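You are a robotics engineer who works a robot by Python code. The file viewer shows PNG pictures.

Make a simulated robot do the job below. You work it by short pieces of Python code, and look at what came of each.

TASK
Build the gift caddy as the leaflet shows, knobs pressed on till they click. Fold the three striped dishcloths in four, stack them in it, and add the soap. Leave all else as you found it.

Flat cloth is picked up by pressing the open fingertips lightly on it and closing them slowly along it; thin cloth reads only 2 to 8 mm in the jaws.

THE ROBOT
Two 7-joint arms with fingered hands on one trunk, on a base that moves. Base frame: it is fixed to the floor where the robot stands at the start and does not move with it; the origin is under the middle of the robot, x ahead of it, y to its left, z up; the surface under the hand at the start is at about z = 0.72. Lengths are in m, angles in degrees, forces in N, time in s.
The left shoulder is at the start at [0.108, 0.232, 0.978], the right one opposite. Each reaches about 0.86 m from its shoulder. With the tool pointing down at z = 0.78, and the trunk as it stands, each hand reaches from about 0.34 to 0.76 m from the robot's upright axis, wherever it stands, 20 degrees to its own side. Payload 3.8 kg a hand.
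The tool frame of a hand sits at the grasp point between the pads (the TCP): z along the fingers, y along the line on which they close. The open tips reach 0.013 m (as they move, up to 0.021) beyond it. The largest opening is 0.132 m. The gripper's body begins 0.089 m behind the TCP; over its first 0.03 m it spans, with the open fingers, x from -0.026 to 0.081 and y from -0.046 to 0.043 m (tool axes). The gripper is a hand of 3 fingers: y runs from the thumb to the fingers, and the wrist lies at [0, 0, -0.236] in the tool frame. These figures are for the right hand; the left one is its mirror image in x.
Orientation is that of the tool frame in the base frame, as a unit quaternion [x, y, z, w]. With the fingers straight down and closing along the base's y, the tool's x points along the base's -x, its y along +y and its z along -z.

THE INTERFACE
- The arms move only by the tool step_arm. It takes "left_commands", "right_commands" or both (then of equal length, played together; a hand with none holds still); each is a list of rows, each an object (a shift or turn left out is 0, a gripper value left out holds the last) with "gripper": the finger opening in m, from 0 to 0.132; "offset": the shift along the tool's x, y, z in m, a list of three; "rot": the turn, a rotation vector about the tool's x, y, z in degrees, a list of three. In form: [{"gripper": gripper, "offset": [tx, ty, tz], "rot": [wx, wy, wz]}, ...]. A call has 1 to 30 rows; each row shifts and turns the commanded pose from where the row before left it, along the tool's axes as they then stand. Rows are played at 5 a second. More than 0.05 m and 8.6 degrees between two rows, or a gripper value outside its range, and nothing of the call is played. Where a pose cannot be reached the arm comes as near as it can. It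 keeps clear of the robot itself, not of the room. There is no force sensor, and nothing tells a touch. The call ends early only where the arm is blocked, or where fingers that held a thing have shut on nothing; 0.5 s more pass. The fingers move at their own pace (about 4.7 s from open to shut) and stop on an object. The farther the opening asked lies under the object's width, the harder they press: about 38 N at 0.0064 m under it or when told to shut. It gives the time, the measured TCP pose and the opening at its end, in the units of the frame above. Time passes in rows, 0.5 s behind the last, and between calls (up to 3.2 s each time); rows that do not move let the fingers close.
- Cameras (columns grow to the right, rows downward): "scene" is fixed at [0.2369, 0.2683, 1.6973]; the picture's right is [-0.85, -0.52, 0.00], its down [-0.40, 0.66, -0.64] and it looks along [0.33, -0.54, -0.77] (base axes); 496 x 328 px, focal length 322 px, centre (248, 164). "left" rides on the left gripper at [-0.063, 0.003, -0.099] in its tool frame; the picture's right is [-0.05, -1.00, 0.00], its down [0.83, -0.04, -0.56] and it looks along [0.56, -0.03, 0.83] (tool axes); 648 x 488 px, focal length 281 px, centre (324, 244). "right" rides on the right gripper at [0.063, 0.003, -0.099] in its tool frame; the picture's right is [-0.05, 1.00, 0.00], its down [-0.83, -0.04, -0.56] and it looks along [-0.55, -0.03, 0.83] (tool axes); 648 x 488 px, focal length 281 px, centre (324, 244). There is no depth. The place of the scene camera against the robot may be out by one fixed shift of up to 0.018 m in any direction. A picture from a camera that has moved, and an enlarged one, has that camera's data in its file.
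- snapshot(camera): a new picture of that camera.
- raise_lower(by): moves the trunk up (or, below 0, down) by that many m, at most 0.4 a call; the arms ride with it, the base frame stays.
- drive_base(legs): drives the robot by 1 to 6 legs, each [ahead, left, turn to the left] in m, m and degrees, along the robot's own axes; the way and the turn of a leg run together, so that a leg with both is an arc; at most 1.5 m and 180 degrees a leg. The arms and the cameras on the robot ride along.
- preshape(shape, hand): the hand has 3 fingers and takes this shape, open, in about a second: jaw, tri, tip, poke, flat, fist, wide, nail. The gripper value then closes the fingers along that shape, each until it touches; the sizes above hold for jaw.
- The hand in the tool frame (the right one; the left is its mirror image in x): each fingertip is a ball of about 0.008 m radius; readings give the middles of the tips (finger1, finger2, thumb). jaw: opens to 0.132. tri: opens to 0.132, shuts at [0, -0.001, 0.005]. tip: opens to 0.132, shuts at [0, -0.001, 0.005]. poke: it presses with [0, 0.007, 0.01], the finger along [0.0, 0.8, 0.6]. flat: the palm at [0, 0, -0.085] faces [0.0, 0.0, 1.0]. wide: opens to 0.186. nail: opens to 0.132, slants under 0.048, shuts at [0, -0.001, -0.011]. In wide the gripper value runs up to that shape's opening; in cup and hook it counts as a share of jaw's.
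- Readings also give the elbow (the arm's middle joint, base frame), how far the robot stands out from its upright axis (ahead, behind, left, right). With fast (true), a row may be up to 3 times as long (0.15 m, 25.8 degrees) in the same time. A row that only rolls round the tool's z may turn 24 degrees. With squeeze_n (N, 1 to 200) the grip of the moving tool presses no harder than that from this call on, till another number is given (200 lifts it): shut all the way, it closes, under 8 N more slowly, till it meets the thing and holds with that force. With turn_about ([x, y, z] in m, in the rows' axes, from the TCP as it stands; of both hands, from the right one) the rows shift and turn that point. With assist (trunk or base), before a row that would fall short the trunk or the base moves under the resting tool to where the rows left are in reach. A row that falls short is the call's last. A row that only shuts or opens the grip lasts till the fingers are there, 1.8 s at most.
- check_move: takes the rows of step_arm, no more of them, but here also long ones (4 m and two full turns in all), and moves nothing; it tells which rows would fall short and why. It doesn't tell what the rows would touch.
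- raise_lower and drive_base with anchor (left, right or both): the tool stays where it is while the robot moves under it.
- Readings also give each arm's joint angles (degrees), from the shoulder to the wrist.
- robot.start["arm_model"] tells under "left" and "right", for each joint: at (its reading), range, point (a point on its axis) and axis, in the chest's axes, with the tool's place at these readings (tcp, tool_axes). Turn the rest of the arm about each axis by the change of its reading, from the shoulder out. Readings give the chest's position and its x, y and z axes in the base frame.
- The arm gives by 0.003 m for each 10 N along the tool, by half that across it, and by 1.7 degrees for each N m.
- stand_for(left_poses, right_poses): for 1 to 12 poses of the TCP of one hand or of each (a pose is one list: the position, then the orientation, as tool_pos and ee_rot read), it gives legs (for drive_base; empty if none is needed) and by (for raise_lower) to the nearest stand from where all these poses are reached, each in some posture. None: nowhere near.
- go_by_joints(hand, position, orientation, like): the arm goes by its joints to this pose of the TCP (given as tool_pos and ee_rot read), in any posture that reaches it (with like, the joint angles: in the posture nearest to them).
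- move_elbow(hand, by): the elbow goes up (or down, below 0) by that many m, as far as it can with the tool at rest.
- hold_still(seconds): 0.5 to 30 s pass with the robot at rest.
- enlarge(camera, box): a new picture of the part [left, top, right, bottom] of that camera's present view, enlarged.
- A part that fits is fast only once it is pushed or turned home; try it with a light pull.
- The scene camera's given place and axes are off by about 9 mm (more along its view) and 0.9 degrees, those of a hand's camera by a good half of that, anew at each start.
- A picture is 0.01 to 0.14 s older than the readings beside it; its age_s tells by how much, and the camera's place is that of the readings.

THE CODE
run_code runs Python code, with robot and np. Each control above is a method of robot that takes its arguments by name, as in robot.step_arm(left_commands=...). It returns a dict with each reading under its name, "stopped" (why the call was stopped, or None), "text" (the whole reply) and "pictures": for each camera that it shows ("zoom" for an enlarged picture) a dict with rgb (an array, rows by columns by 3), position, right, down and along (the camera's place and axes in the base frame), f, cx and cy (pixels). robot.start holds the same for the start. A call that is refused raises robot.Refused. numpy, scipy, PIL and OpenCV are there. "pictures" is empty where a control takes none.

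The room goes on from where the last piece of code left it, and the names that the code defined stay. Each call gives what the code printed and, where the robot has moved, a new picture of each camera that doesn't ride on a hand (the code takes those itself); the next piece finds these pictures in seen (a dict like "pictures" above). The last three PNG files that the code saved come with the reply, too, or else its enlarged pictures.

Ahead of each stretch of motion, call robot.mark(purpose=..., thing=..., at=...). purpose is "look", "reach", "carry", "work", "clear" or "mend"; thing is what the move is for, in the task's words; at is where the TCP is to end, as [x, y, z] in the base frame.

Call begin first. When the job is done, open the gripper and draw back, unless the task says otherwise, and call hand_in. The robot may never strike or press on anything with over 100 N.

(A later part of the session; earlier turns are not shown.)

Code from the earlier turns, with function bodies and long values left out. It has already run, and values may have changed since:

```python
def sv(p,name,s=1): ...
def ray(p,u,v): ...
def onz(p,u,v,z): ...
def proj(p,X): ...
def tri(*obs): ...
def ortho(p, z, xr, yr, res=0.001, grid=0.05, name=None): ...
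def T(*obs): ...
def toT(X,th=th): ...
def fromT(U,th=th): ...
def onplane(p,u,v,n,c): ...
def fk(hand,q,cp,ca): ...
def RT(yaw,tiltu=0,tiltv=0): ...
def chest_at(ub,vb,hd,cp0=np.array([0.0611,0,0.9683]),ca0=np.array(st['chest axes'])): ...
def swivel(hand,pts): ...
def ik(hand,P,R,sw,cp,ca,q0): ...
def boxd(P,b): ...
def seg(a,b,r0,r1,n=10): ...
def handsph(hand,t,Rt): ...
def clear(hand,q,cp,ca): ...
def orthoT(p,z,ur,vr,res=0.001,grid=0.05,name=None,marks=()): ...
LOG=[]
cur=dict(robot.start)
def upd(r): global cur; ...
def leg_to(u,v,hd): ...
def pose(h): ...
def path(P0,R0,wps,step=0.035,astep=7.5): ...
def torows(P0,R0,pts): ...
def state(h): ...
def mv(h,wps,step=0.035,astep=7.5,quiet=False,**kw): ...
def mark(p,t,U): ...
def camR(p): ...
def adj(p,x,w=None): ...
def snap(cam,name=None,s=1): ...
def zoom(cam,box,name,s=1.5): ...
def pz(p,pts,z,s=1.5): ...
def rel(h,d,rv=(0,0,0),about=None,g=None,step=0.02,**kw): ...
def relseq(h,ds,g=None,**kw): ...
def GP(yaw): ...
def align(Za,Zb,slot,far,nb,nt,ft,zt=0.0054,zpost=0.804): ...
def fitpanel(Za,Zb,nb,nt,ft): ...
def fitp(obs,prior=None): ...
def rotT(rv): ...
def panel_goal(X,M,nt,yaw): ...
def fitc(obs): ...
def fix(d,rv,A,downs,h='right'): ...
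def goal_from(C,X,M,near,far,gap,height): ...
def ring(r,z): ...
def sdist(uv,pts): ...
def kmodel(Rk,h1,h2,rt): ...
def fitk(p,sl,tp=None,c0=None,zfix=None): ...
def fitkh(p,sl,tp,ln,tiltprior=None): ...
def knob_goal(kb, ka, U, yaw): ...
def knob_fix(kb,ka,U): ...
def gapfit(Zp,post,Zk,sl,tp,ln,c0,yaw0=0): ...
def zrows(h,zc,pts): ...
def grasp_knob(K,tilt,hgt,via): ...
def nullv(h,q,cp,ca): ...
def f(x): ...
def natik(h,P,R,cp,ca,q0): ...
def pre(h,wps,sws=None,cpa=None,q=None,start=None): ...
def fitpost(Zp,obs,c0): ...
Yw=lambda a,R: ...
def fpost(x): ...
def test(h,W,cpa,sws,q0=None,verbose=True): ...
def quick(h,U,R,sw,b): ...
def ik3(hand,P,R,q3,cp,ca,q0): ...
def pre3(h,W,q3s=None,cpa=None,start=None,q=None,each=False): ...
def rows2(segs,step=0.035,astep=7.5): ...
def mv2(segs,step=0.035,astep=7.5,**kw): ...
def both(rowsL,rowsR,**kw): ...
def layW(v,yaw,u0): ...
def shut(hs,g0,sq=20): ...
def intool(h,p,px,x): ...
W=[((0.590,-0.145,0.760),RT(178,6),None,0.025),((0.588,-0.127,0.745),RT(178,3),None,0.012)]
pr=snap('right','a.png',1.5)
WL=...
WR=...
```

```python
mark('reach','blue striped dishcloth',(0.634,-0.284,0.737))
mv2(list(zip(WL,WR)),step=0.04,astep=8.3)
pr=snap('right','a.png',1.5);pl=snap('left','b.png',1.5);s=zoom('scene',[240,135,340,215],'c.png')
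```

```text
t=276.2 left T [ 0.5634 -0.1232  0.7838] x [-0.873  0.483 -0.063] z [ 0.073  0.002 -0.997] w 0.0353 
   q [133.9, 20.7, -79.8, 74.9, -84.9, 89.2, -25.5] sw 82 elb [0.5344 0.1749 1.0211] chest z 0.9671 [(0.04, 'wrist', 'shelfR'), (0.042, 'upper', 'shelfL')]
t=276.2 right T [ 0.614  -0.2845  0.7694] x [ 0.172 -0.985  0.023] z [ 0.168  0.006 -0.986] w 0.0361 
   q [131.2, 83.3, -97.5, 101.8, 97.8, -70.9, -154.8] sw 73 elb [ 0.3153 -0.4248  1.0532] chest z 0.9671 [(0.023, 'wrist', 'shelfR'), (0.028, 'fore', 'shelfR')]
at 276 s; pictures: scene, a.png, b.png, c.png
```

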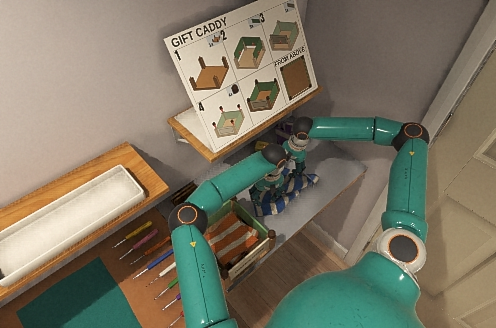

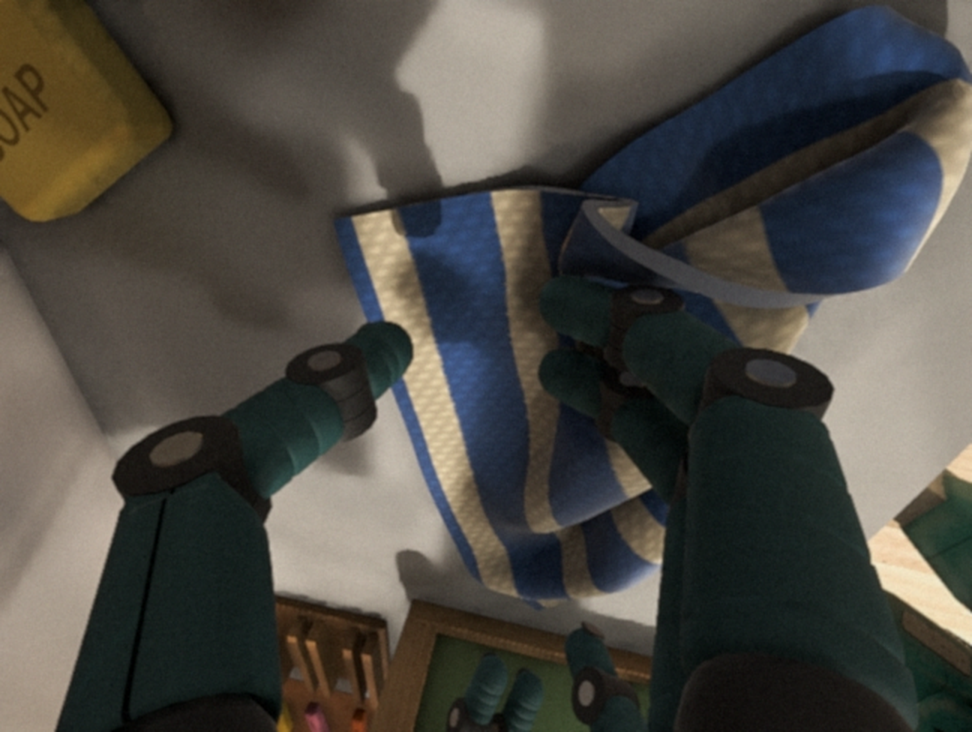

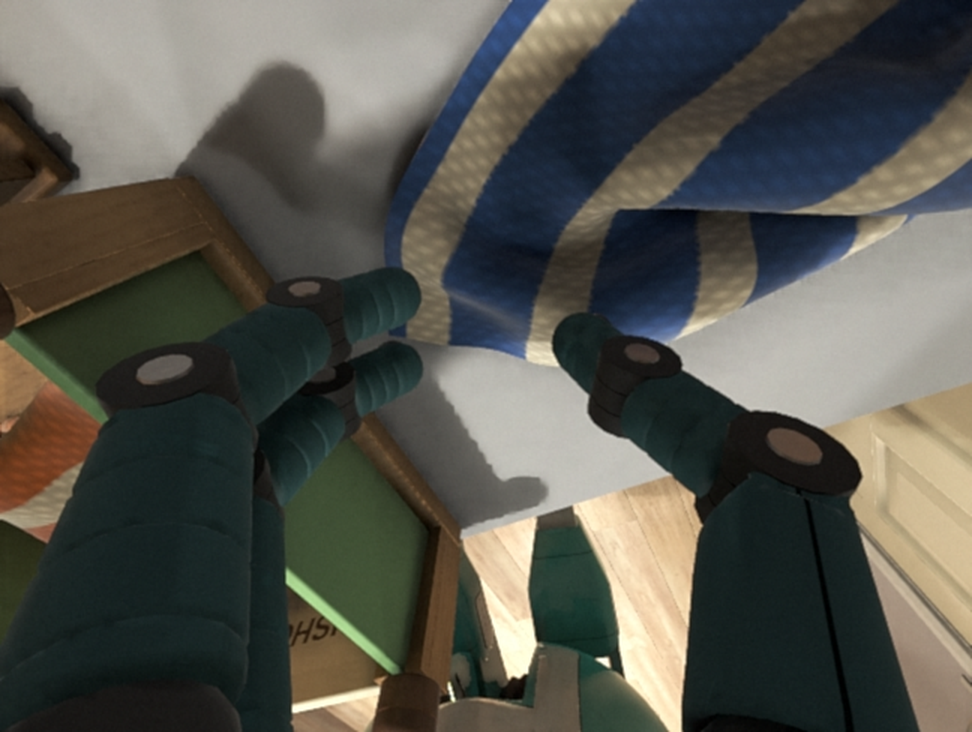

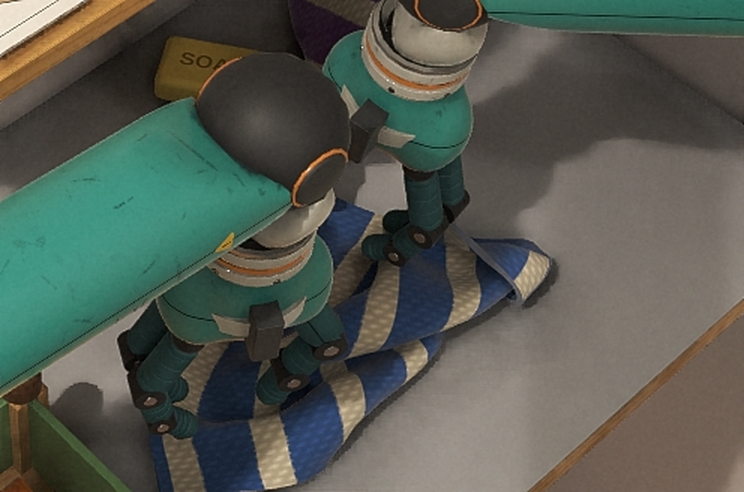

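```python
print('R',pz(pr,[(336,218),(357,290),(395,400),(490,192),(545,190),(560,280),(510,290)],0.7275).round(4).tolist())
for z in (0.729,0.74): print('L',z,pz(pl,[(390,334),(386,280),(386,225),(408,170),(512,0),(450,345),(527,358),(445,285),(560,250)],z).round(4).tolist())
print('caddy',pz(pl,[(190,178),(462,540)],0.739))
```

```text
R [[0.6746, -0.3032], [0.6681, -0.2767], [0.6526, -0.2257], [0.6208, -0.3202], [0.6033, -0.3235], [0.5923, -0.295], [0.6092, -0.288]]
L 0.729 [[0.5632, -0.075], [0.5837, -0.0862], [0.6014, -0.0975], [0.6136, -0.1142], [0.6387, -0.1644], [0.5481, -0.0954], [0.5288, -0.1223], [0.5721, -0.1061], [0.5658, -0.1513]]
L 0.74 [[0.5667, -0.0802], [0.5858, -0.0906], [0.6021, -0.1011], [0.6135, -0.1167], [0.6369, -0.1633], [0.5526, -0.0992], [0.5346, -0.1242], [0.575, -0.1091], [0.5691, -0.1512]]
caddy [[ 0.64263 -0.05027]
 [ 0.44618 -0.04907]]
at 276 s; pictures: none, as the robot has not moved
```

```python
UL=np.array([0.569,-0.118,0.7365]);UR=np.array([0.6335,-0.285,0.7345]);RL=RT(151,0,0);RR=RT(283,-0.7)
mv2([((UL+[0,0,0.02],RL,None),(UR+[-0.004,0,0.015],RT(283,2),None),0.02),((UL,RL,None),(UR,RR,None),0.006)])
print(cur['left_fingertips'],cur['right_fingertips'])
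mark('work','blue striped dishcloth',UR)
shut(('left','right'),0.036,20)
Zr=zoom('right',[200,110,460,305],'a.png');Zl=zoom('left',[200,110,460,305],'b.png')
```

```text
t=277.6 left T [ 0.569  -0.1179  0.7397] x [-0.875  0.484  0.   ] z [ 0.  0. -1.] w 0.0356 
   q [128.9, 20.2, -80.8, 72.1, -85.0, 86.6, -29.1] sw 84 elb [0.5396 0.1785 0.991 ] chest z 0.967 [(0.045, 'wrist', 'shelfR'), (0.049, 'upper', 'shelfL')]
t=277.6 right T [ 0.6334 -0.2846  0.7379] x [ 0.227 -0.974  0.003] z [-0.007 -0.005 -1.   ] w 0.0364 
   q [127.4, 72.6, -97.6, 85.8, 103.8, -77.4, -165.3] sw 71 elb [ 0.3655 -0.3946  1.034 ] chest z 0.967 [(0.028, 'wrist', 'shelfR'), (0.029, 'fore', 'shelfR')]
[[-0.0118, 0.0245, 0.005], [0.0126, 0.0264, 0.0047], [-0.0002, -0.0271, 0.004]] [[0.0121, 0.0259, 0.0057], [-0.0122, 0.0256, 0.0051], [0.0001, -0.0271, 0.0038]]
left [ 0.569  -0.1178  0.7383] w 0.0104 [[-0.0119, 0.0103, 0.0028], [0.0119, 0.0095, 0.0037], [0.0002, -0.0073, 0.001]]
right [ 0.6339 -0.2851  0.7366] w 0.0098 [[0.0114, 0.0096, 0.004], [-0.0122, 0.0092, 0.0031], [-0.0007, -0.0051, 0.0007]]
at 280 s; pictures: scene, a.png, b.png
```

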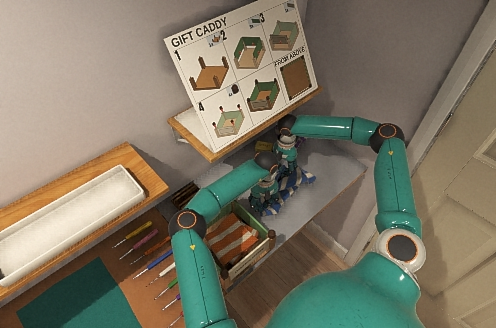

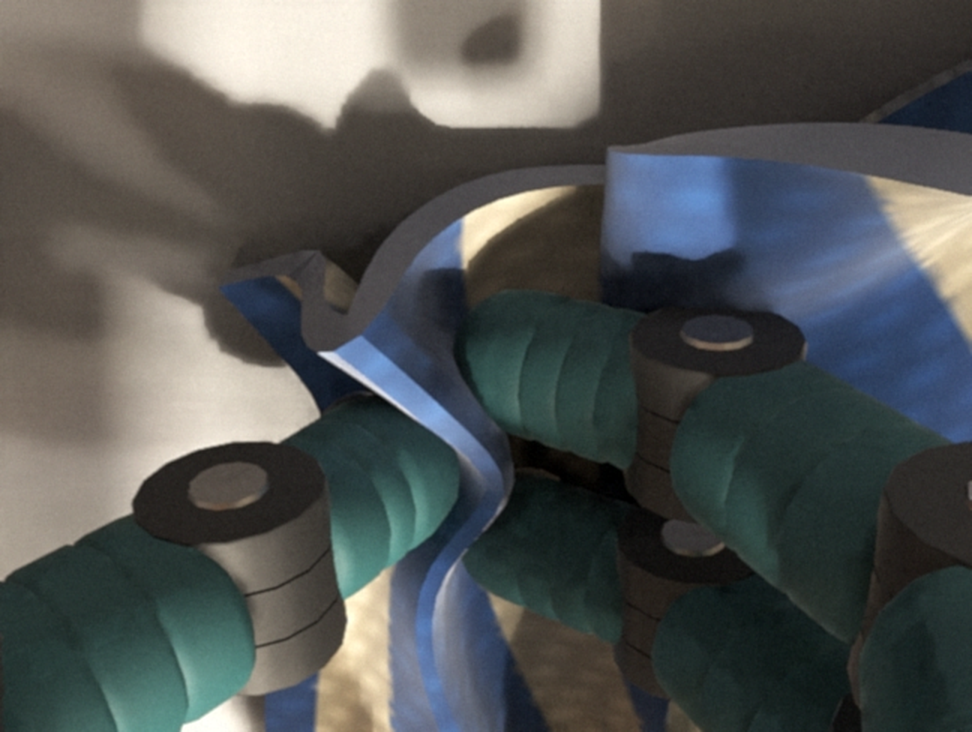

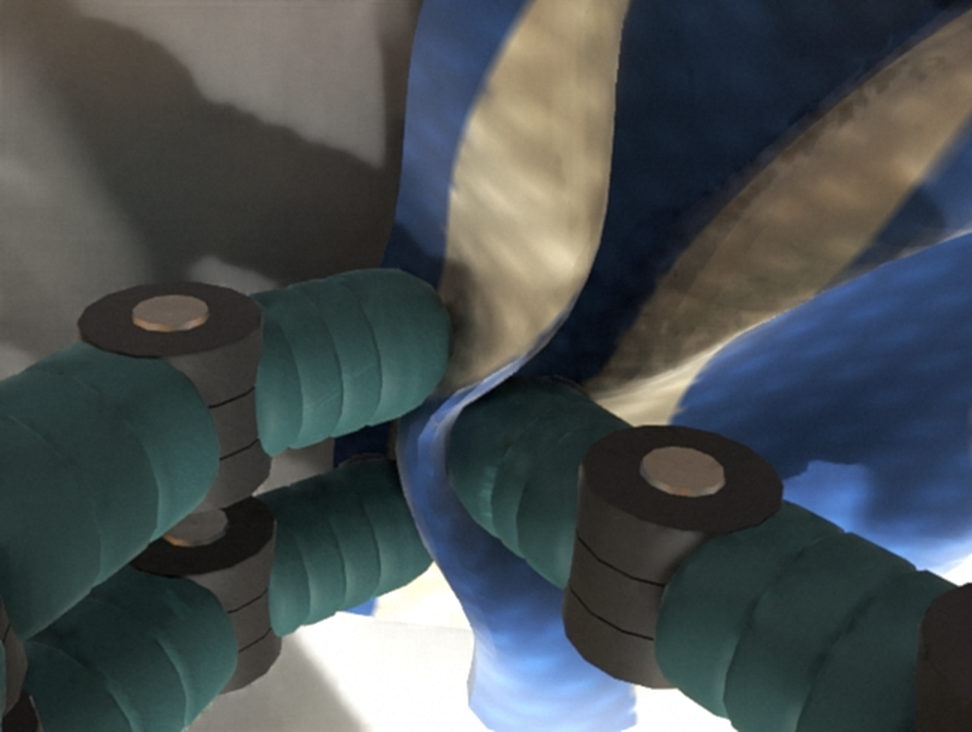

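```python
vL,vR=-0.115,-0.312
WL=[((0.568,-0.119,0.755),RT(146,1),None),((0.563,-0.121,0.795),RT(122,8),None),((0.558,-0.119,0.87),RT(96,12),None),((0.556,vL,0.985),RT(90,14),None)]
WR=[((0.627,-0.286,0.751),RT(282,4),None),((0.595,-0.298,0.783),RT(276,13),None),((0.565,-0.308,0.865),RT(271,14),None),((0.556,vR,0.98),RT(270,14),None)]
ex=lambda v,y:[((0.555,v,0.955),RT(y,14),None),((0.43,v,0.83),RT(y,0),None),((0.525,v,0.747),RT(y,-3),None)]
pre3('left',WL+ex(vL,90),q3s=(-85,-68));pre3('right',WR+ex(vR,270),q3s=(-100,-82))
mv2([(WL[0],WR[0],0.01),(WL[1],WR[1],0.02),(WL[2],WR[2],0.025),(WL[3],WR[3],0.025)],astep=8);print(cur['left_fingertips'],cur['right_fingertips'])
pr=snap('right','a.png',1.5);pl=snap('left','b.png',1.5);s=zoom('scene',[235,110,355,230],'c.png')
```

```text
left q3 -85 ikerr 0 [(('wrist', 'shelfR'), (0.038, [0.57, -0.12, 0.76])), (('upper', 'shelfL'), (0.04, [0.5, -0.12, 0.77])), (('fore', 'shelfR'), (0.043, [0.57, -0.12, 0.76]))] end q [133  22 -85  80 -78  83 -85]
left q3 -68 ikerr 0 [(('wrist', 'shelfR'), (0.038, [0.57, -0.12, 0.76])), (('upper', 'shelfL'), (0.043, [0.56, -0.12, 0.83])), (('fore', 'shelfR'), (0.044, [0.57, -0.12, 0.76]))] end q [121  19 -68  79 -93  97 -83]
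right q3 -100 ikerr 0 [(('wrist', 'shelfR'), (0.017, [0.63, -0.29, 0.75])), (('fore', 'shelfR'), (0.023, [0.63, -0.29, 0.75])), (('wrist', 'leaflet'), (0.029, [0.63, -0.29, 0.75]))] end q [ 130   91 -100  108  103  -79 -148]
right q3 -82 ikerr 0 [(('wrist', 'shelfR'), (0.017, [0.63, -0.29, 0.75])), (('fore', 'shelfR'), (0.023, [0.63, -0.29, 0.75])), (('upper', 'frame'), (0.028, [0.48, -0.31, 0.79]))] end q [ 116   91  -82  108  100  -84 -147]
t=283.1 left T [ 0.5543 -0.1173  0.9844] x [ 0.002  1.    -0.002] z [ 0.244 -0.002 -0.97 ] w 0.0076 
   q [152.3, 21.9, -71.1, 68.4, -81.0, 104.8, -88.9] sw 79 elb [0.4941 0.1706 1.1288] chest z 0.9681 [(0.054, 'palm', 'shelfR'), (0.055, 'palm', 'leaflet')]
t=283.1 right T [ 0.5568 -0.3101  0.9793] x [ 0.    -1.    -0.005] z [ 0.235  0.005 -0.972] w 0.0073 
   q [150.0, 93.1, -85.5, 100.4, 107.9, -97.4, -149.3] sw 91 elb [ 0.2526 -0.4357  1.1001] chest z 0.9681 [(0.05, 'palm', 'shelfR'), (0.051, 'upper', 'frame')]
[[-0.0119, 0.0089, 0.004], [0.012, 0.0082, 0.0036], [0.0002, -0.0073, 0.001]] [[0.0122, 0.0083, 0.0046], [-0.0111, 0.0076, 0.0044], [0.0006, -0.007, 0.0016]]
at 284 s; pictures: scene, a.png, b.png, c.png
```

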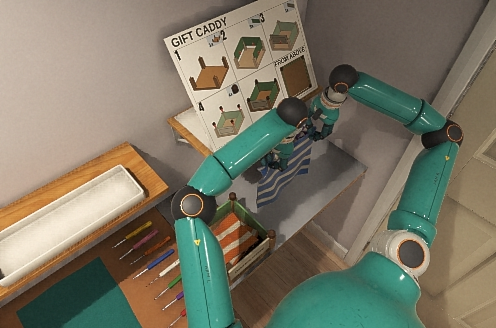

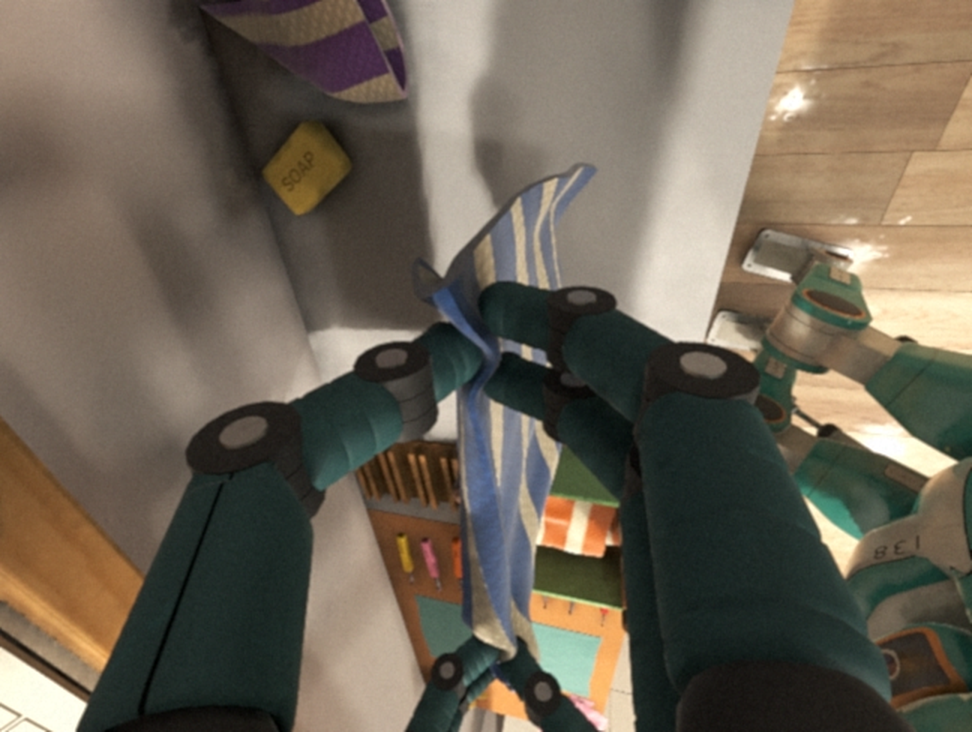

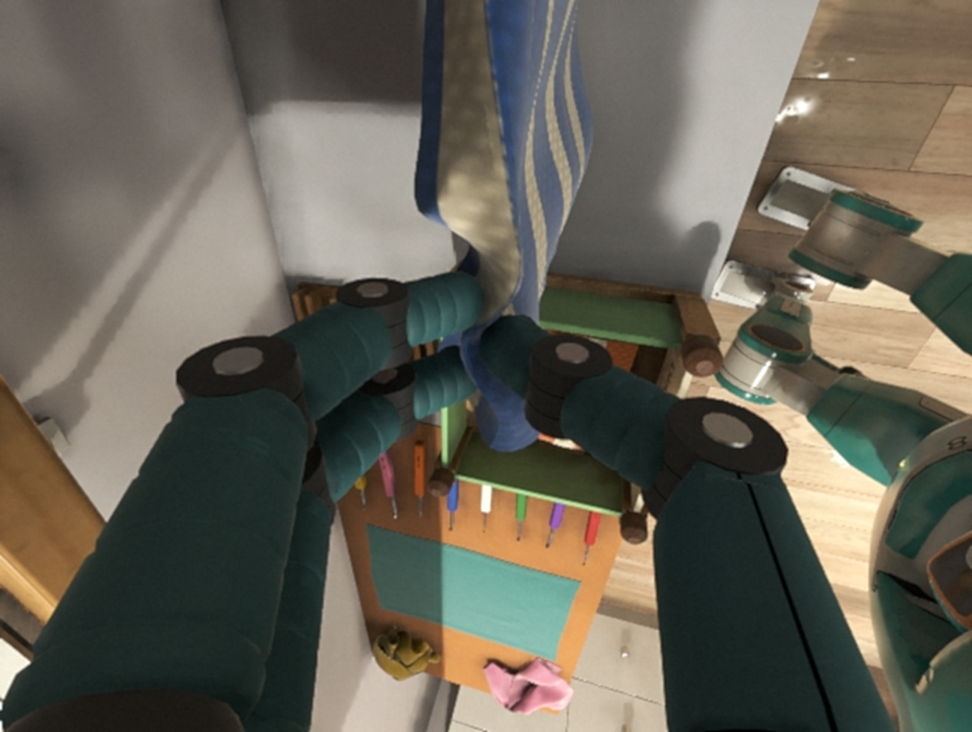

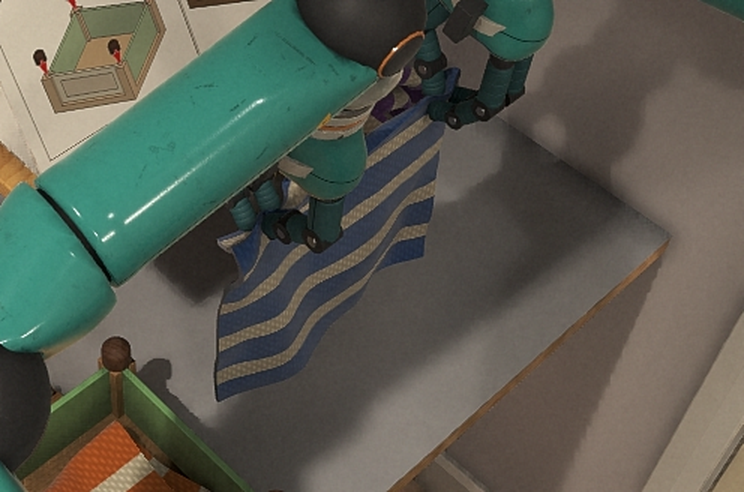

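```python
for z in (0.75,0.76): print(z,'R',pz(pr,[(596,169),(552,225)],z).round(4).tolist(),'S',pz(s,[(216,401),(300,372),(345,305),(375,268),(423,257)],z).round(4).tolist())
ray=lambda p,px:(np.array(p['position']),p['along']+p['right']*(px[0]/1.5-p['cx'])/p['f']+p['down']*(px[1]/1.5-p['cy'])/p['f'])
def tri2(obs):
    A=np.zeros((3,3));b=np.zeros(3)
    for p,px in obs:
        o,d=ray(p,px);d=d/np.linalg.norm(d);M=np.eye(3)-np.outer(d,d);A+=M;b+=M@o
    X=np.linalg.solve(A,b);return toT(X),[round(float(np.linalg.norm(np.cross(X-ray(p,px)[0],ray(p,px)[1]/np.linalg.norm(ray(p,px)[1])))),4) for p,px in obs]
print(tri2([(pr,(596,169)),(s,(423,257))]))
```

```text
0.75 R [[0.5281, -0.3212], [0.5572, -0.2826]] S [[0.5733, -0.0926], [0.5467, -0.1661], [0.5703, -0.2467], [0.5811, -0.2976], [0.5605, -0.34]]
0.76 R [[0.528, -0.3228], [0.5563, -0.2854]] S [[0.5688, -0.0881], [0.5425, -0.1609], [0.5659, -0.2406], [0.5765, -0.291], [0.5562, -0.3329]]
(array([ 0.5372, -0.3216,  0.7817]), [0.0103, 0.0103])
at 284 s; pictures: none, as the robot has not moved
```

```python
pr=snap('right','a.png',1.5);s=zoom('scene',[245,135,335,225],'c.png');Z=zoom('right',[250,80,450,230],'b.png')
```

```text
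at 286 s; pictures: a.png, c.png, b.png
```

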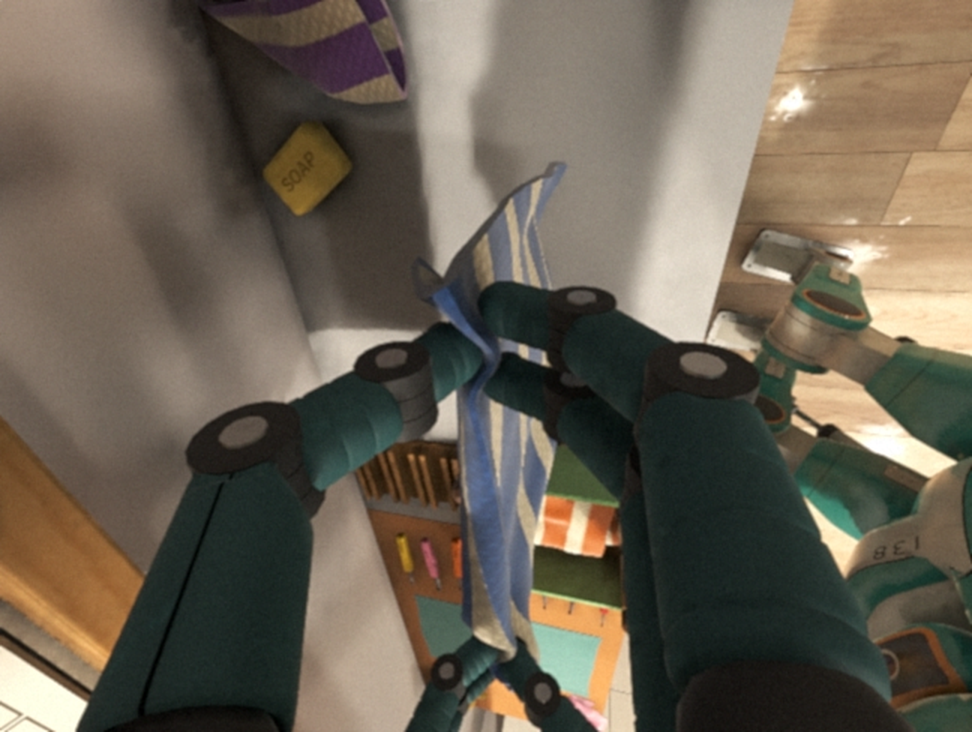

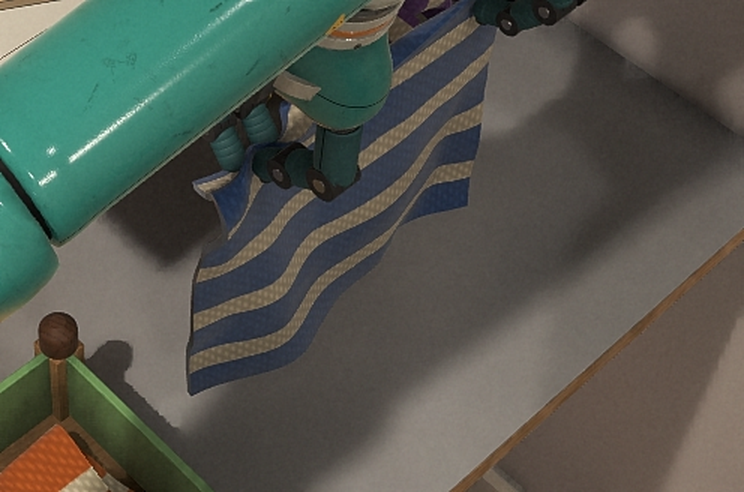

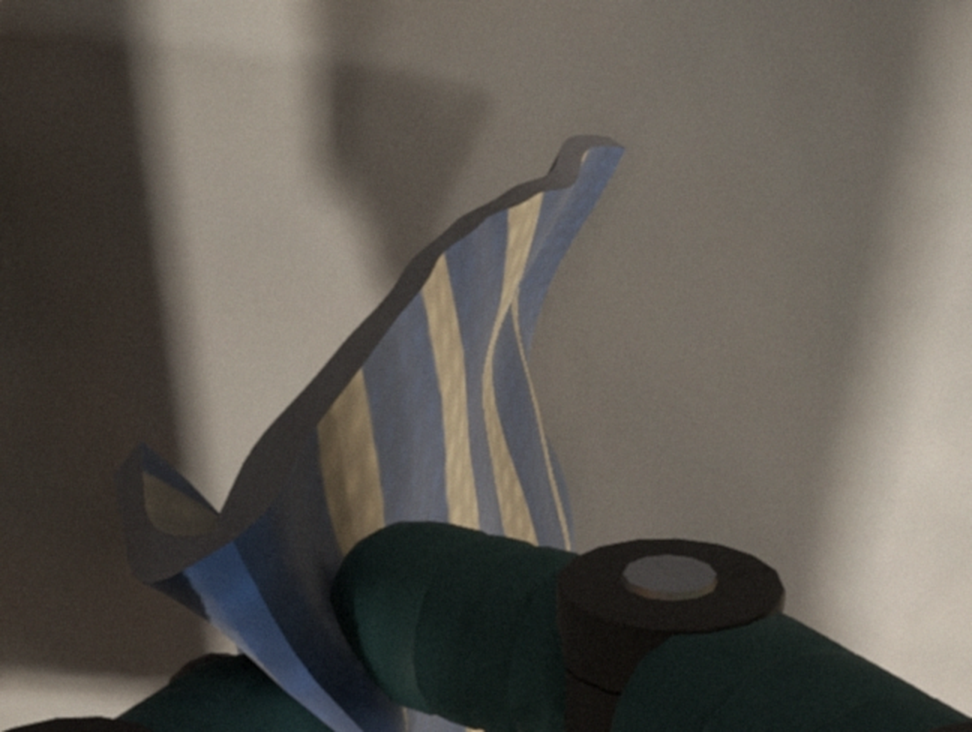

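```python
vL,vR=-0.115,-0.314
WL=[((0.577,vL,0.960),RT(90,19),None),((0.576,vL,0.950),RT(90,19),None),((0.552,vL,0.937),RT(90,16),None),((0.443,vL,0.828),RT(90,2),None)]
WR=[((0.579,vR,0.956),RT(270,19),None),((0.578,vR,0.946),RT(270,19),None),((0.554,vR,0.933),RT(270,16),None),((0.445,vR,0.824),RT(270,2),None)]
pre3('left',WL,q3s=(-85,-68));pre3('right',WR,q3s=(-100,-82))
mark('work','blue striped dishcloth',WR[-1][0])
mv2([(WL[0],WR[0],0.008),(WL[1],WR[1],0.005),(WL[2],WR[2],0.012),(WL[3],WR[3],0.02)]);print(cur['left_fingertips'],cur['right_fingertips'])
pr=snap('right','a.png',1.5);pl=snap('left','b.png',1.5);s=zoom('scene',[235,150,335,245],'c.png')
```

```text
left q3 -85 ikerr 0 [(('palm', 'shelfR'), (0.035, [0.58, -0.12, 0.96])), (('palm', 'leaflet'), (0.042, [0.58, -0.12, 0.96])), (('cam', 'shelfR'), (0.055, [0.58, -0.12, 0.96]))] end q [148  22 -85  93 -70  82 -70]
left q3 -68 ikerr 0 [(('palm', 'shelfR'), (0.035, [0.58, -0.12, 0.96])), (('palm', 'leaflet'), (0.042, [0.58, -0.12, 0.96])), (('upper', 'shelfL'), (0.046, [0.47, -0.12, 0.86]))] end q [133  18 -68  93 -84  98 -66]
right q3 -100 ikerr 0 [(('palm', 'shelfR'), (0.032, [0.58, -0.31, 0.96])), (('upper', 'frame'), (0.038, [0.5, -0.31, 0.88])), (('palm', 'leaflet'), (0.04, [0.58, -0.31, 0.96]))] end q [ 144  109 -100  126  105  -87 -144]
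right q3 -82 ikerr 0 [(('palm', 'shelfR'), (0.032, [0.58, -0.31, 0.96])), (('upper', 'frame'), (0.034, [0.53, -0.31, 0.91])), (('palm', 'leaflet'), (0.04, [0.58, -0.31, 0.96]))] end q [ 127  109  -82  127  106  -88 -144]
t=290.1 left T [ 0.4442 -0.116   0.8293] x [-0.002  1.    -0.006] z [ 0.038 -0.006 -0.999] w 0.0067 
   q [138.2, 20.3, -73.8, 92.6, -79.3, 92.5, -66.7] sw 83 elb [0.5255 0.1693 1.0489] chest z 0.9681 [(0.048, 'upper', 'shelfL'), (0.054, 'fore', 'shelfL')]
t=290.1 right T [ 0.4448 -0.3127  0.8236] x [-0.001 -1.    -0.006] z [ 0.035  0.006 -0.999] w 0.007 
   q [134.0, 108.7, -89.5, 126.6, 105.6, -87.1, -144.2] sw 82 elb [ 0.1778 -0.4648  1.057 ] chest z 0.9681 [(0.042, 'upper', 'wallR'), (0.046, 'upper', 'frame')]
[[-0.0119, 0.0089, 0.004], [0.012, 0.0082, 0.0036], [-0.0002, -0.0062, 0.0006]] [[0.0122, 0.0083, 0.0046], [-0.0111, 0.0076, 0.0044], [0.0006, -0.007, 0.0016]]
at 290 s; pictures: scene, a.png, b.png, c.png
```

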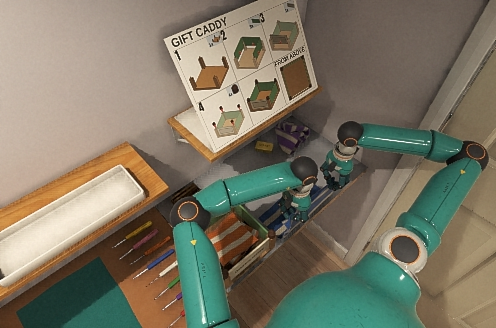

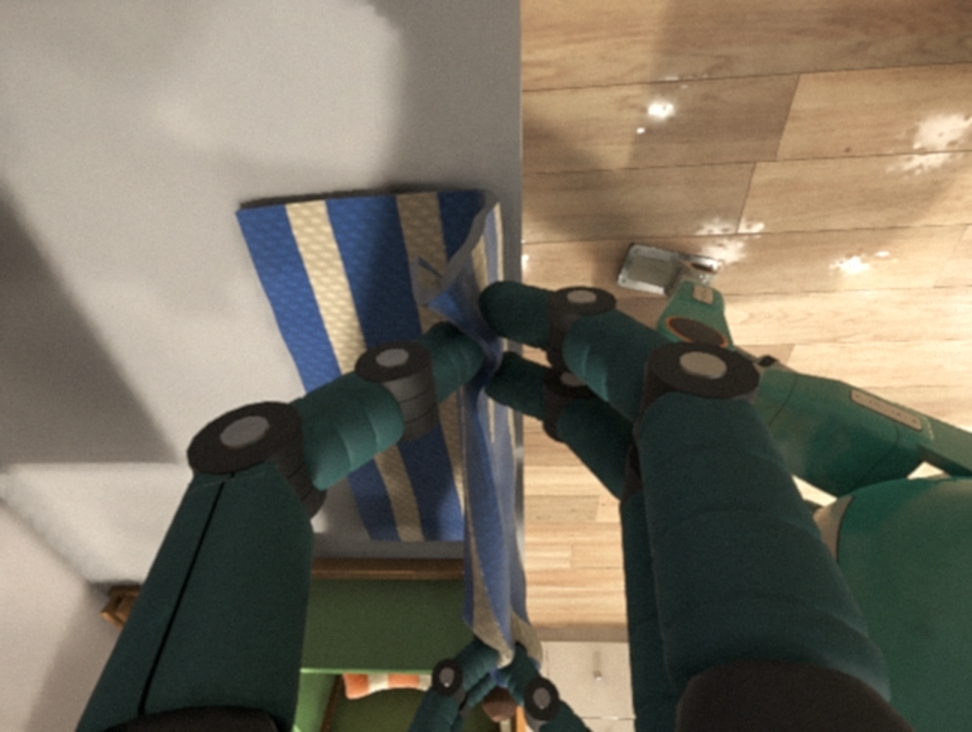

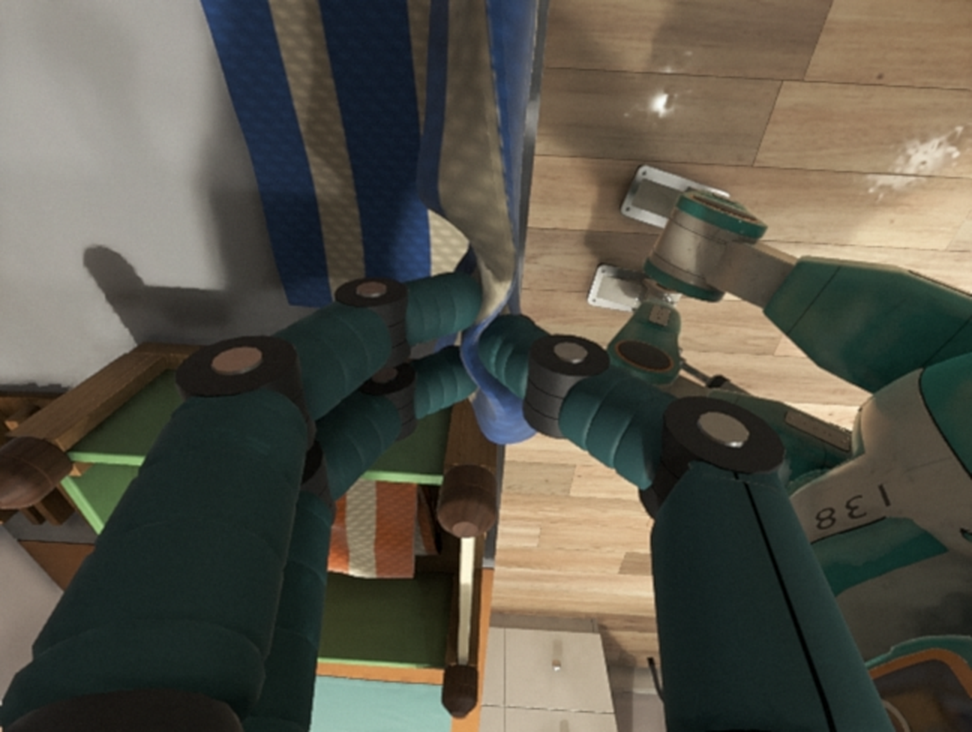

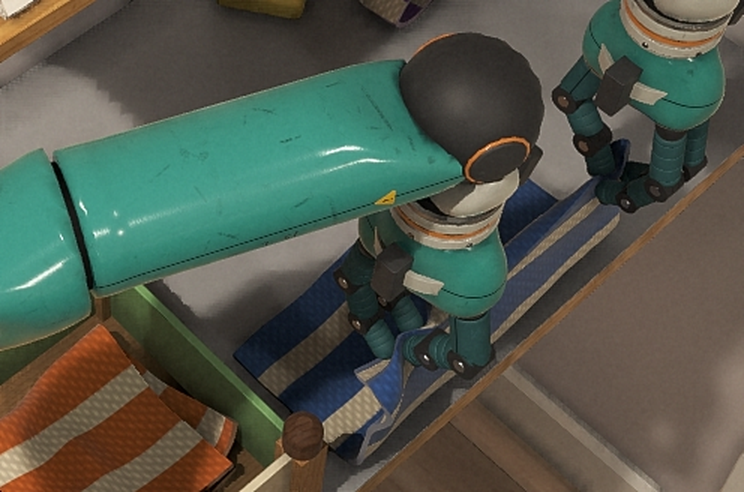

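```python
print('R',pz(pr,[(236,212),(275,320),(305,388),(370,538),(400,193),(470,190)],0.7275).round(4).tolist())
print('L',pz(pl,[(288,305),(262,205),(235,110),(200,0),(335,305)],0.729).round(4).tolist())
print('S',pz(s,[(233,354),(320,280),(528,180),(290,410)],0.7275).round(4).tolist())
```

```text
Traceback (most recent call last):
  File "code199", line 1, in <module>
    print('R',pz(pr,[(236,212),(275,320),(305,388),(370,538),(400,193),(470,190)],0.7275).round(4).tolist())
              ~~^^^^^^^^^^^^^^^^^^^^^^^^^^^^^^^^^^^^^^^^^^^^^^^^^^^^^^^^^^^^^^^^^^^^^^^^^
  File "code27", line 2, in pz
    X=np.array([onz(p,u/s,v/s,z) for u,v in pts]);c,s_=np.cos(th),np.sin(th)
                ~~~^^^^^^^^^^^^^
  File "code4", line 7, in onz
    o,d=ray(p,u,v); return o+d*(z-o[2])/d[2]
        ~~~^^^^^^^
TypeError: <lambda>() takes 2 positional arguments but 3 were given
at 290 s; pictures: none, as the robot has not moved
```

```python
import linecache
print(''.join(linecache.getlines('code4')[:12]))
def ray(p,u,v):
    d=np.array(p['along'])+np.array(p['right'])*(u-p['cx'])/p['f']+np.array(p['down'])*(v-p['cy'])/p['f']
    return np.array(p['position']),d/np.linalg.norm(d)
def tri2(obs):
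    rs=[ray(p,px[0]/1.5,px[1]/1.5) for p,px in obs];Ms=[np.eye(3)-np.outer(d,d) for o,d in rs]
    X=np.linalg.solve(sum(Ms),sum(M@o for M,(o,d) in zip(Ms,rs)));return toT(X),[round(float(np.linalg.norm(M@(X-o))),4) for M,(o,d) in zip(Ms,rs)]
print('R',pz(pr,[(236,212),(275,320),(305,388),(370,538),(400,193),(470,190)],0.7275).round(4).tolist())
print('L',pz(pl,[(288,305),(262,205),(235,110),(200,0),(335,305)],0.729).round(4).tolist())
print('S',pz(s,[(233,354),(320,280),(528,180),(290,410)],0.7275).round(4).tolist())
```

```text
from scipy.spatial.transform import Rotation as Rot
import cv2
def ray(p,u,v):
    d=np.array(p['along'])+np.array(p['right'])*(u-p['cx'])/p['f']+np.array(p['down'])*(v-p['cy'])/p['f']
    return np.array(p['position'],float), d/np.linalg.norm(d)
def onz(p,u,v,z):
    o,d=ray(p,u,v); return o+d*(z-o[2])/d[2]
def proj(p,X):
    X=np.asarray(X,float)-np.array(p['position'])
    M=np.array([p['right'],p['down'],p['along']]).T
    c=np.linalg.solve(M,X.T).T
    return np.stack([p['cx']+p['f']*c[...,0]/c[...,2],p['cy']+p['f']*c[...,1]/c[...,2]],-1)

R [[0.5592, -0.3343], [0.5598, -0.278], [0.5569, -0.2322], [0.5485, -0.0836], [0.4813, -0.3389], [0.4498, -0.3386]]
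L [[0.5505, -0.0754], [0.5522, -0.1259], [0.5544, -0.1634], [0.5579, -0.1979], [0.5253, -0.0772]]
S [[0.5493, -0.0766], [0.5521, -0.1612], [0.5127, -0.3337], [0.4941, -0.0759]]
at 290 s; pictures: none, as the robot has not moved
```

```python
uL,vL,uR,vR=0.518,-0.107,0.526,-0.310
WL=[((0.460,-0.111,0.81),RT(90,1),None),((uL-0.008,vL,0.765),RT(90,0),None),((uL,vL,0.752),RT(90,0),None)]
WR=[((0.463,-0.312,0.806),RT(270,1),None),((uR-0.008,vR,0.762),RT(270,0),None),((uR,vR,0.750),RT(270,0),None)]
mark('work','blue striped dishcloth',WR[-1][0])
mv2([(WL[0],WR[0],0.02),(WL[1],WR[1],0.02),(WL[2],WR[2],0.012)])
mark('clear','blue striped dishcloth',(0.55,-0.31,0.79))
r=both([{'gripper':0.034}],[{'gripper':0.034}])
Zr=snap('right','a.png',1.5);Zl=snap('left','b.png',1.5)
```

```text
t=292.5 left T [ 0.5171 -0.1086  0.753 ] x [ 0.004  1.    -0.003] z [-0.002 -0.003 -1.   ] w 0.0067 
   q [129.1, 22.4, -78.7, 84.8, -85.2, 87.8, -79.7] sw 85 elb [0.5435 0.1902 0.9971] chest z 0.9681 [(0.042, 'upper', 'shelfL'), (0.048, 'fore', 'shelfL')]
t=292.5 right T [ 0.5265 -0.3088  0.7509] x [-0.001 -1.    -0.001] z [ 0.006  0.001 -1.   ] w 0.007 
   q [130.2, 92.4, -99.6, 111.4, 100.6, -76.1, -146.0] sw 73 elb [ 0.2684 -0.4469  1.052 ] chest z 0.9681 [(0.04, 'upper', 'frame'), (0.046, 'fore', 'frame')]
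left [ 0.5173 -0.1028  0.7504] w 0.035 [[-0.0116, 0.0253, 0.0042], [0.0119, 0.0251, 0.0056], [-0.0001, -0.0273, 0.0042]]
right [ 0.527  -0.3152  0.7498] w 0.0342 [[0.0118, 0.0247, 0.0055], [-0.0118, 0.0247, 0.0046], [-0.0005, -0.0253, 0.0044]]
at 294 s; pictures: scene, a.png, b.png
```

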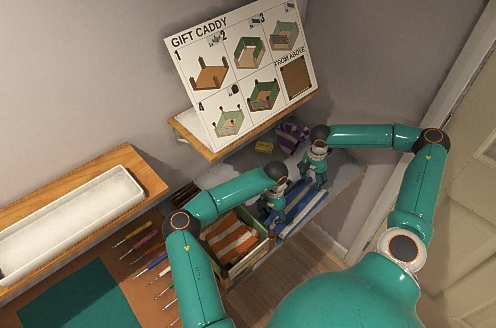

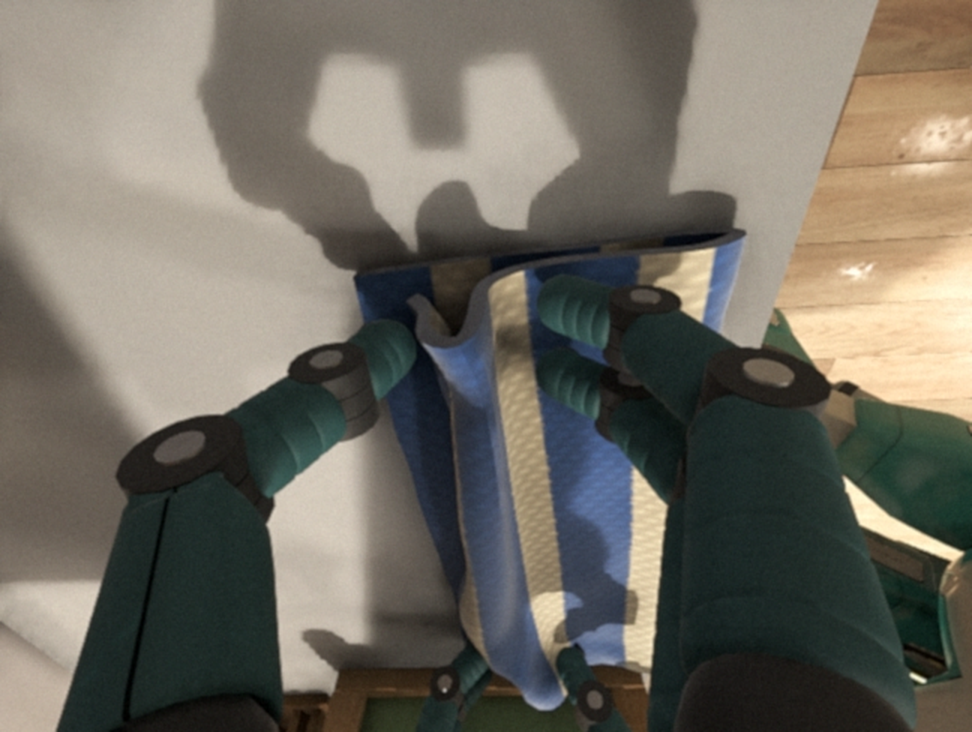

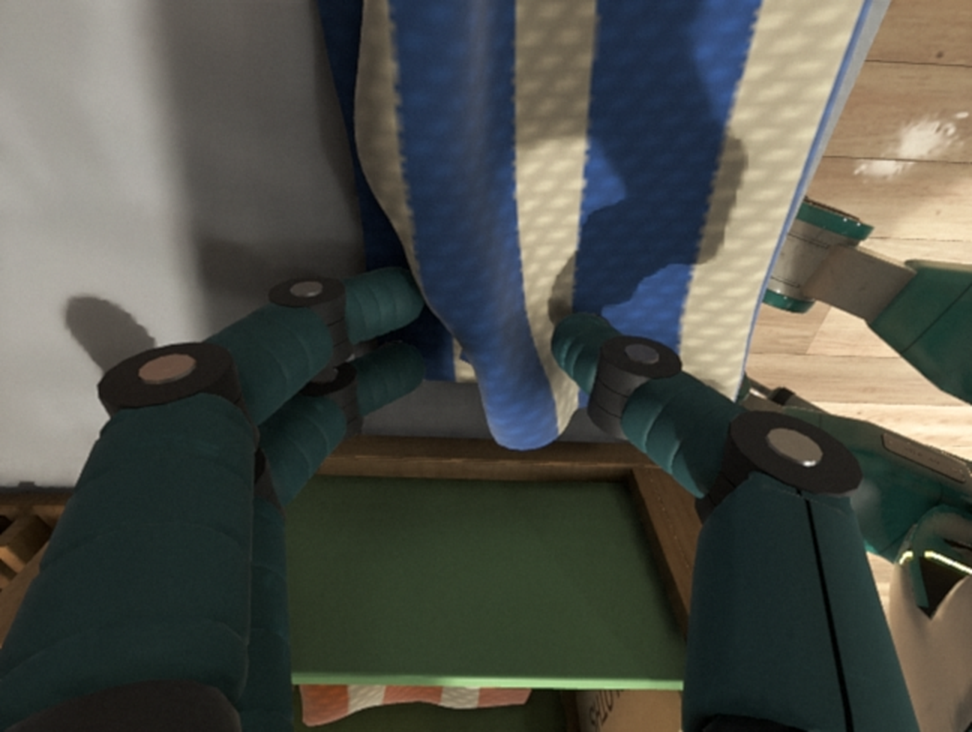

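```python
mark('mend','blue striped dishcloth',(0.527,-0.312,0.752))
r=both([{'gripper':0.02,'offset':[0,0,0.002]},{'gripper':0.0},{'gripper':0.0}],[{'gripper':0.02,'offset':[0,0.0,0.002]},{'gripper':0.0},{'gripper':0.0}],squeeze_n=12)
WL=[((0.518,-0.105,0.774),RT(90,12),None),((0.524,-0.105,0.772),RT(90,24),None)]
WR=[((0.527,-0.313,0.772),RT(270,12),None),((0.532,-0.313,0.770),RT(270,24),None)]
pre3('left',WL,q3s=(-85,-68));pre3('right',WR,q3s=(-100,-82))
mv2([(WL[0],WR[0],0.012),(WL[1],WR[1],0.012)])
Zr=snap('right','a.png',1.5);Zl=snap('left','b.png',1.5)
```

```text
left [ 0.5173 -0.103   0.7482] w 0.0 [[-0.0118, 0.0077, 0.0074], [0.0117, 0.008, 0.0066], [0.0005, -0.01, 0.0045]]
right [ 0.527  -0.3151  0.7483] w 0.0 [[0.0115, 0.0068, 0.0063], [-0.0118, 0.0081, 0.0055], [0.0, -0.0091, 0.0048]]
left q3 -85 ikerr 0 [(('upper', 'shelfL'), (0.04, [0.52, -0.1, 0.77])), (('fore', 'shelfL'), (0.046, [0.52, -0.1, 0.77])), (('upper', 'tray'), (0.059, [0.52, -0.1, 0.77]))] end q [ 137   21  -85   98 -101   91  -62]
left q3 -68 ikerr 0 [(('upper', 'shelfL'), (0.062, [0.52, -0.1, 0.77])), (('fore', 'shelfL'), (0.068, [0.52, -0.1, 0.77])), (('upper', 'tray'), (0.083, [0.52, -0.1, 0.77]))] end q [ 121   16  -68   98 -117  109  -68]
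right q3 -100 ikerr 0 [(('upper', 'frame'), (0.03, [0.53, -0.31, 0.77])), (('fore', 'frame'), (0.036, [0.53, -0.31, 0.77])), (('upper', 'wallR'), (0.041, [0.53, -0.31, 0.77]))] end q [ 130  107 -100  129   81  -58 -136]
right q3 -82 ikerr 0 [(('upper', 'frame'), (0.026, [0.53, -0.31, 0.77])), (('fore', 'frame'), (0.032, [0.53, -0.31, 0.77])), (('upper', 'wallR'), (0.04, [0.53, -0.31, 0.77]))] end q [ 113  107  -82  129   82  -59 -136]
t=297.7 left T [ 0.5238 -0.1049  0.7726] x [-0.002  1.    -0.001] z [ 0.411  0.    -0.912] w 0.0 
   q [138.3, 20.7, -86.6, 98.3, -100.1, 89.4, -61.7] sw 74 elb [0.5283 0.1712 1.0431] chest z 0.967 [(0.046, 'upper', 'shelfL'), (0.052, 'fore', 'shelfL')]
t=297.7 right T [ 0.5319 -0.3125  0.7695] x [ 0.002 -1.    -0.001] z [ 0.405  0.002 -0.914] w 0.0 
   q [128.1, 107.3, -97.6, 129.2, 81.1, -58.7, -136.4] sw 75 elb [ 0.1865 -0.4664  1.048 ] chest z 0.967 [(0.039, 'upper', 'frame'), (0.041, 'upper', 'wallR')]
at 298 s; pictures: scene, a.png, b.png
```

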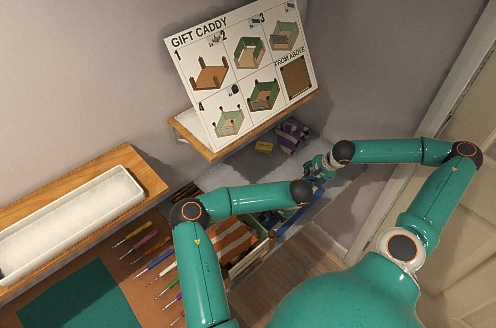

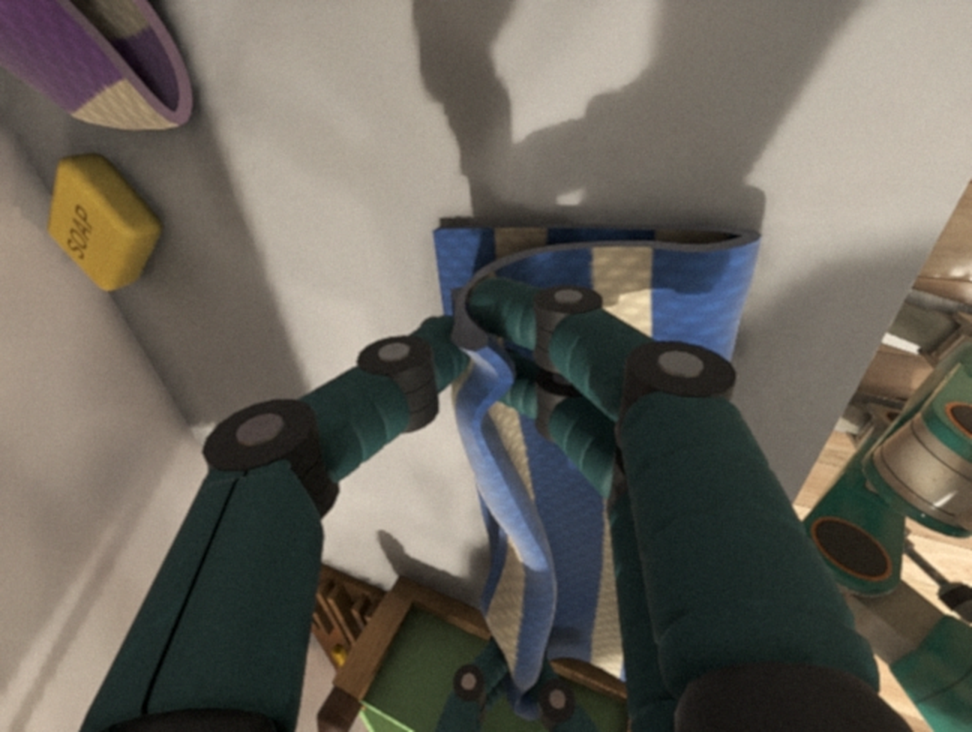

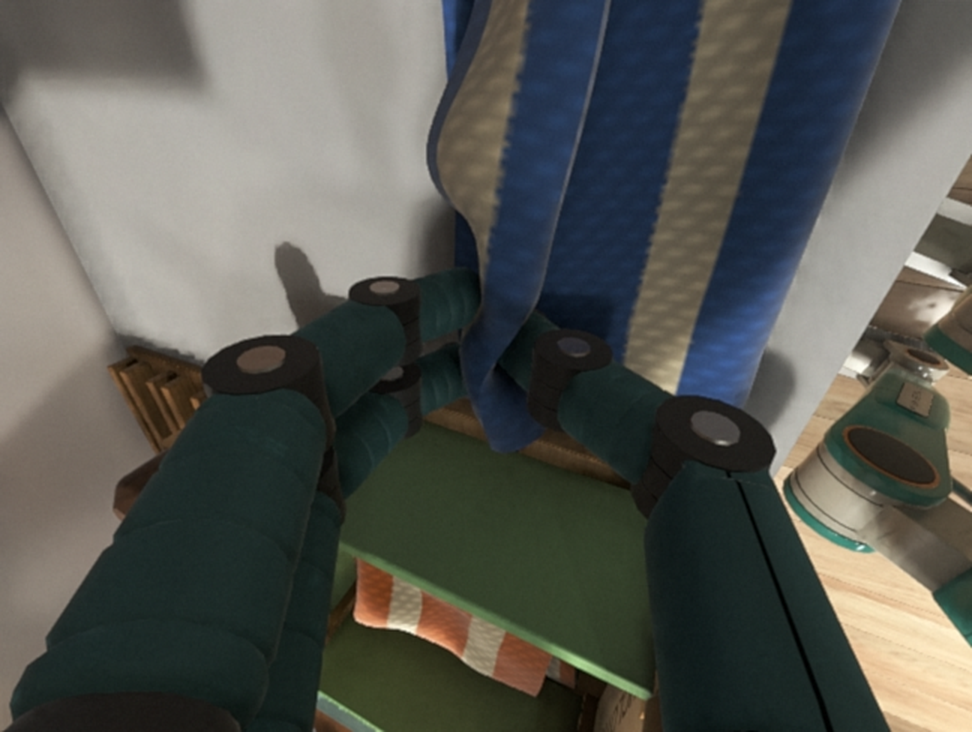

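```python
print('R base corner',pz(Zr,[(434,230)],0.7275),'crease',pz(Zr,[(760,235),(735,350)],0.731).round(4).tolist(),'white3 on flap',pz(Zr,[(652,247),(592,247)],0.738).round(4).tolist(),'base white',pz(Zr,[(495,230),(547,230),(655,230),(715,232)],0.7275).round(4).tolist())
print('L crease',pz(Zl,[(752,400),(800,230),(895,20)],0.733).round(4).tolist(),'base edge',pz(Zl,[(455,250),(443,10)],0.729).round(4).tolist())
Z1=zoom('right',[260,130,520,325],'a.png');Z2=zoom('left',[260,130,520,325],'b.png')
```

```text
R base corner [[ 0.56584 -0.33416]] crease [[0.4645, -0.3403], [0.4618, -0.3053]] white3 on flap [[0.4902, -0.3373], [0.5066, -0.3359]] base white [[0.5417, -0.3357], [0.5234, -0.3369], [0.4907, -0.339], [0.4749, -0.3394]]
L crease [[0.4488, -0.0881], [0.4568, -0.1398], [0.4571, -0.181]] base edge [[0.5565, -0.1152], [0.5612, -0.1828]]
at 298 s; pictures: a.png, b.png
```

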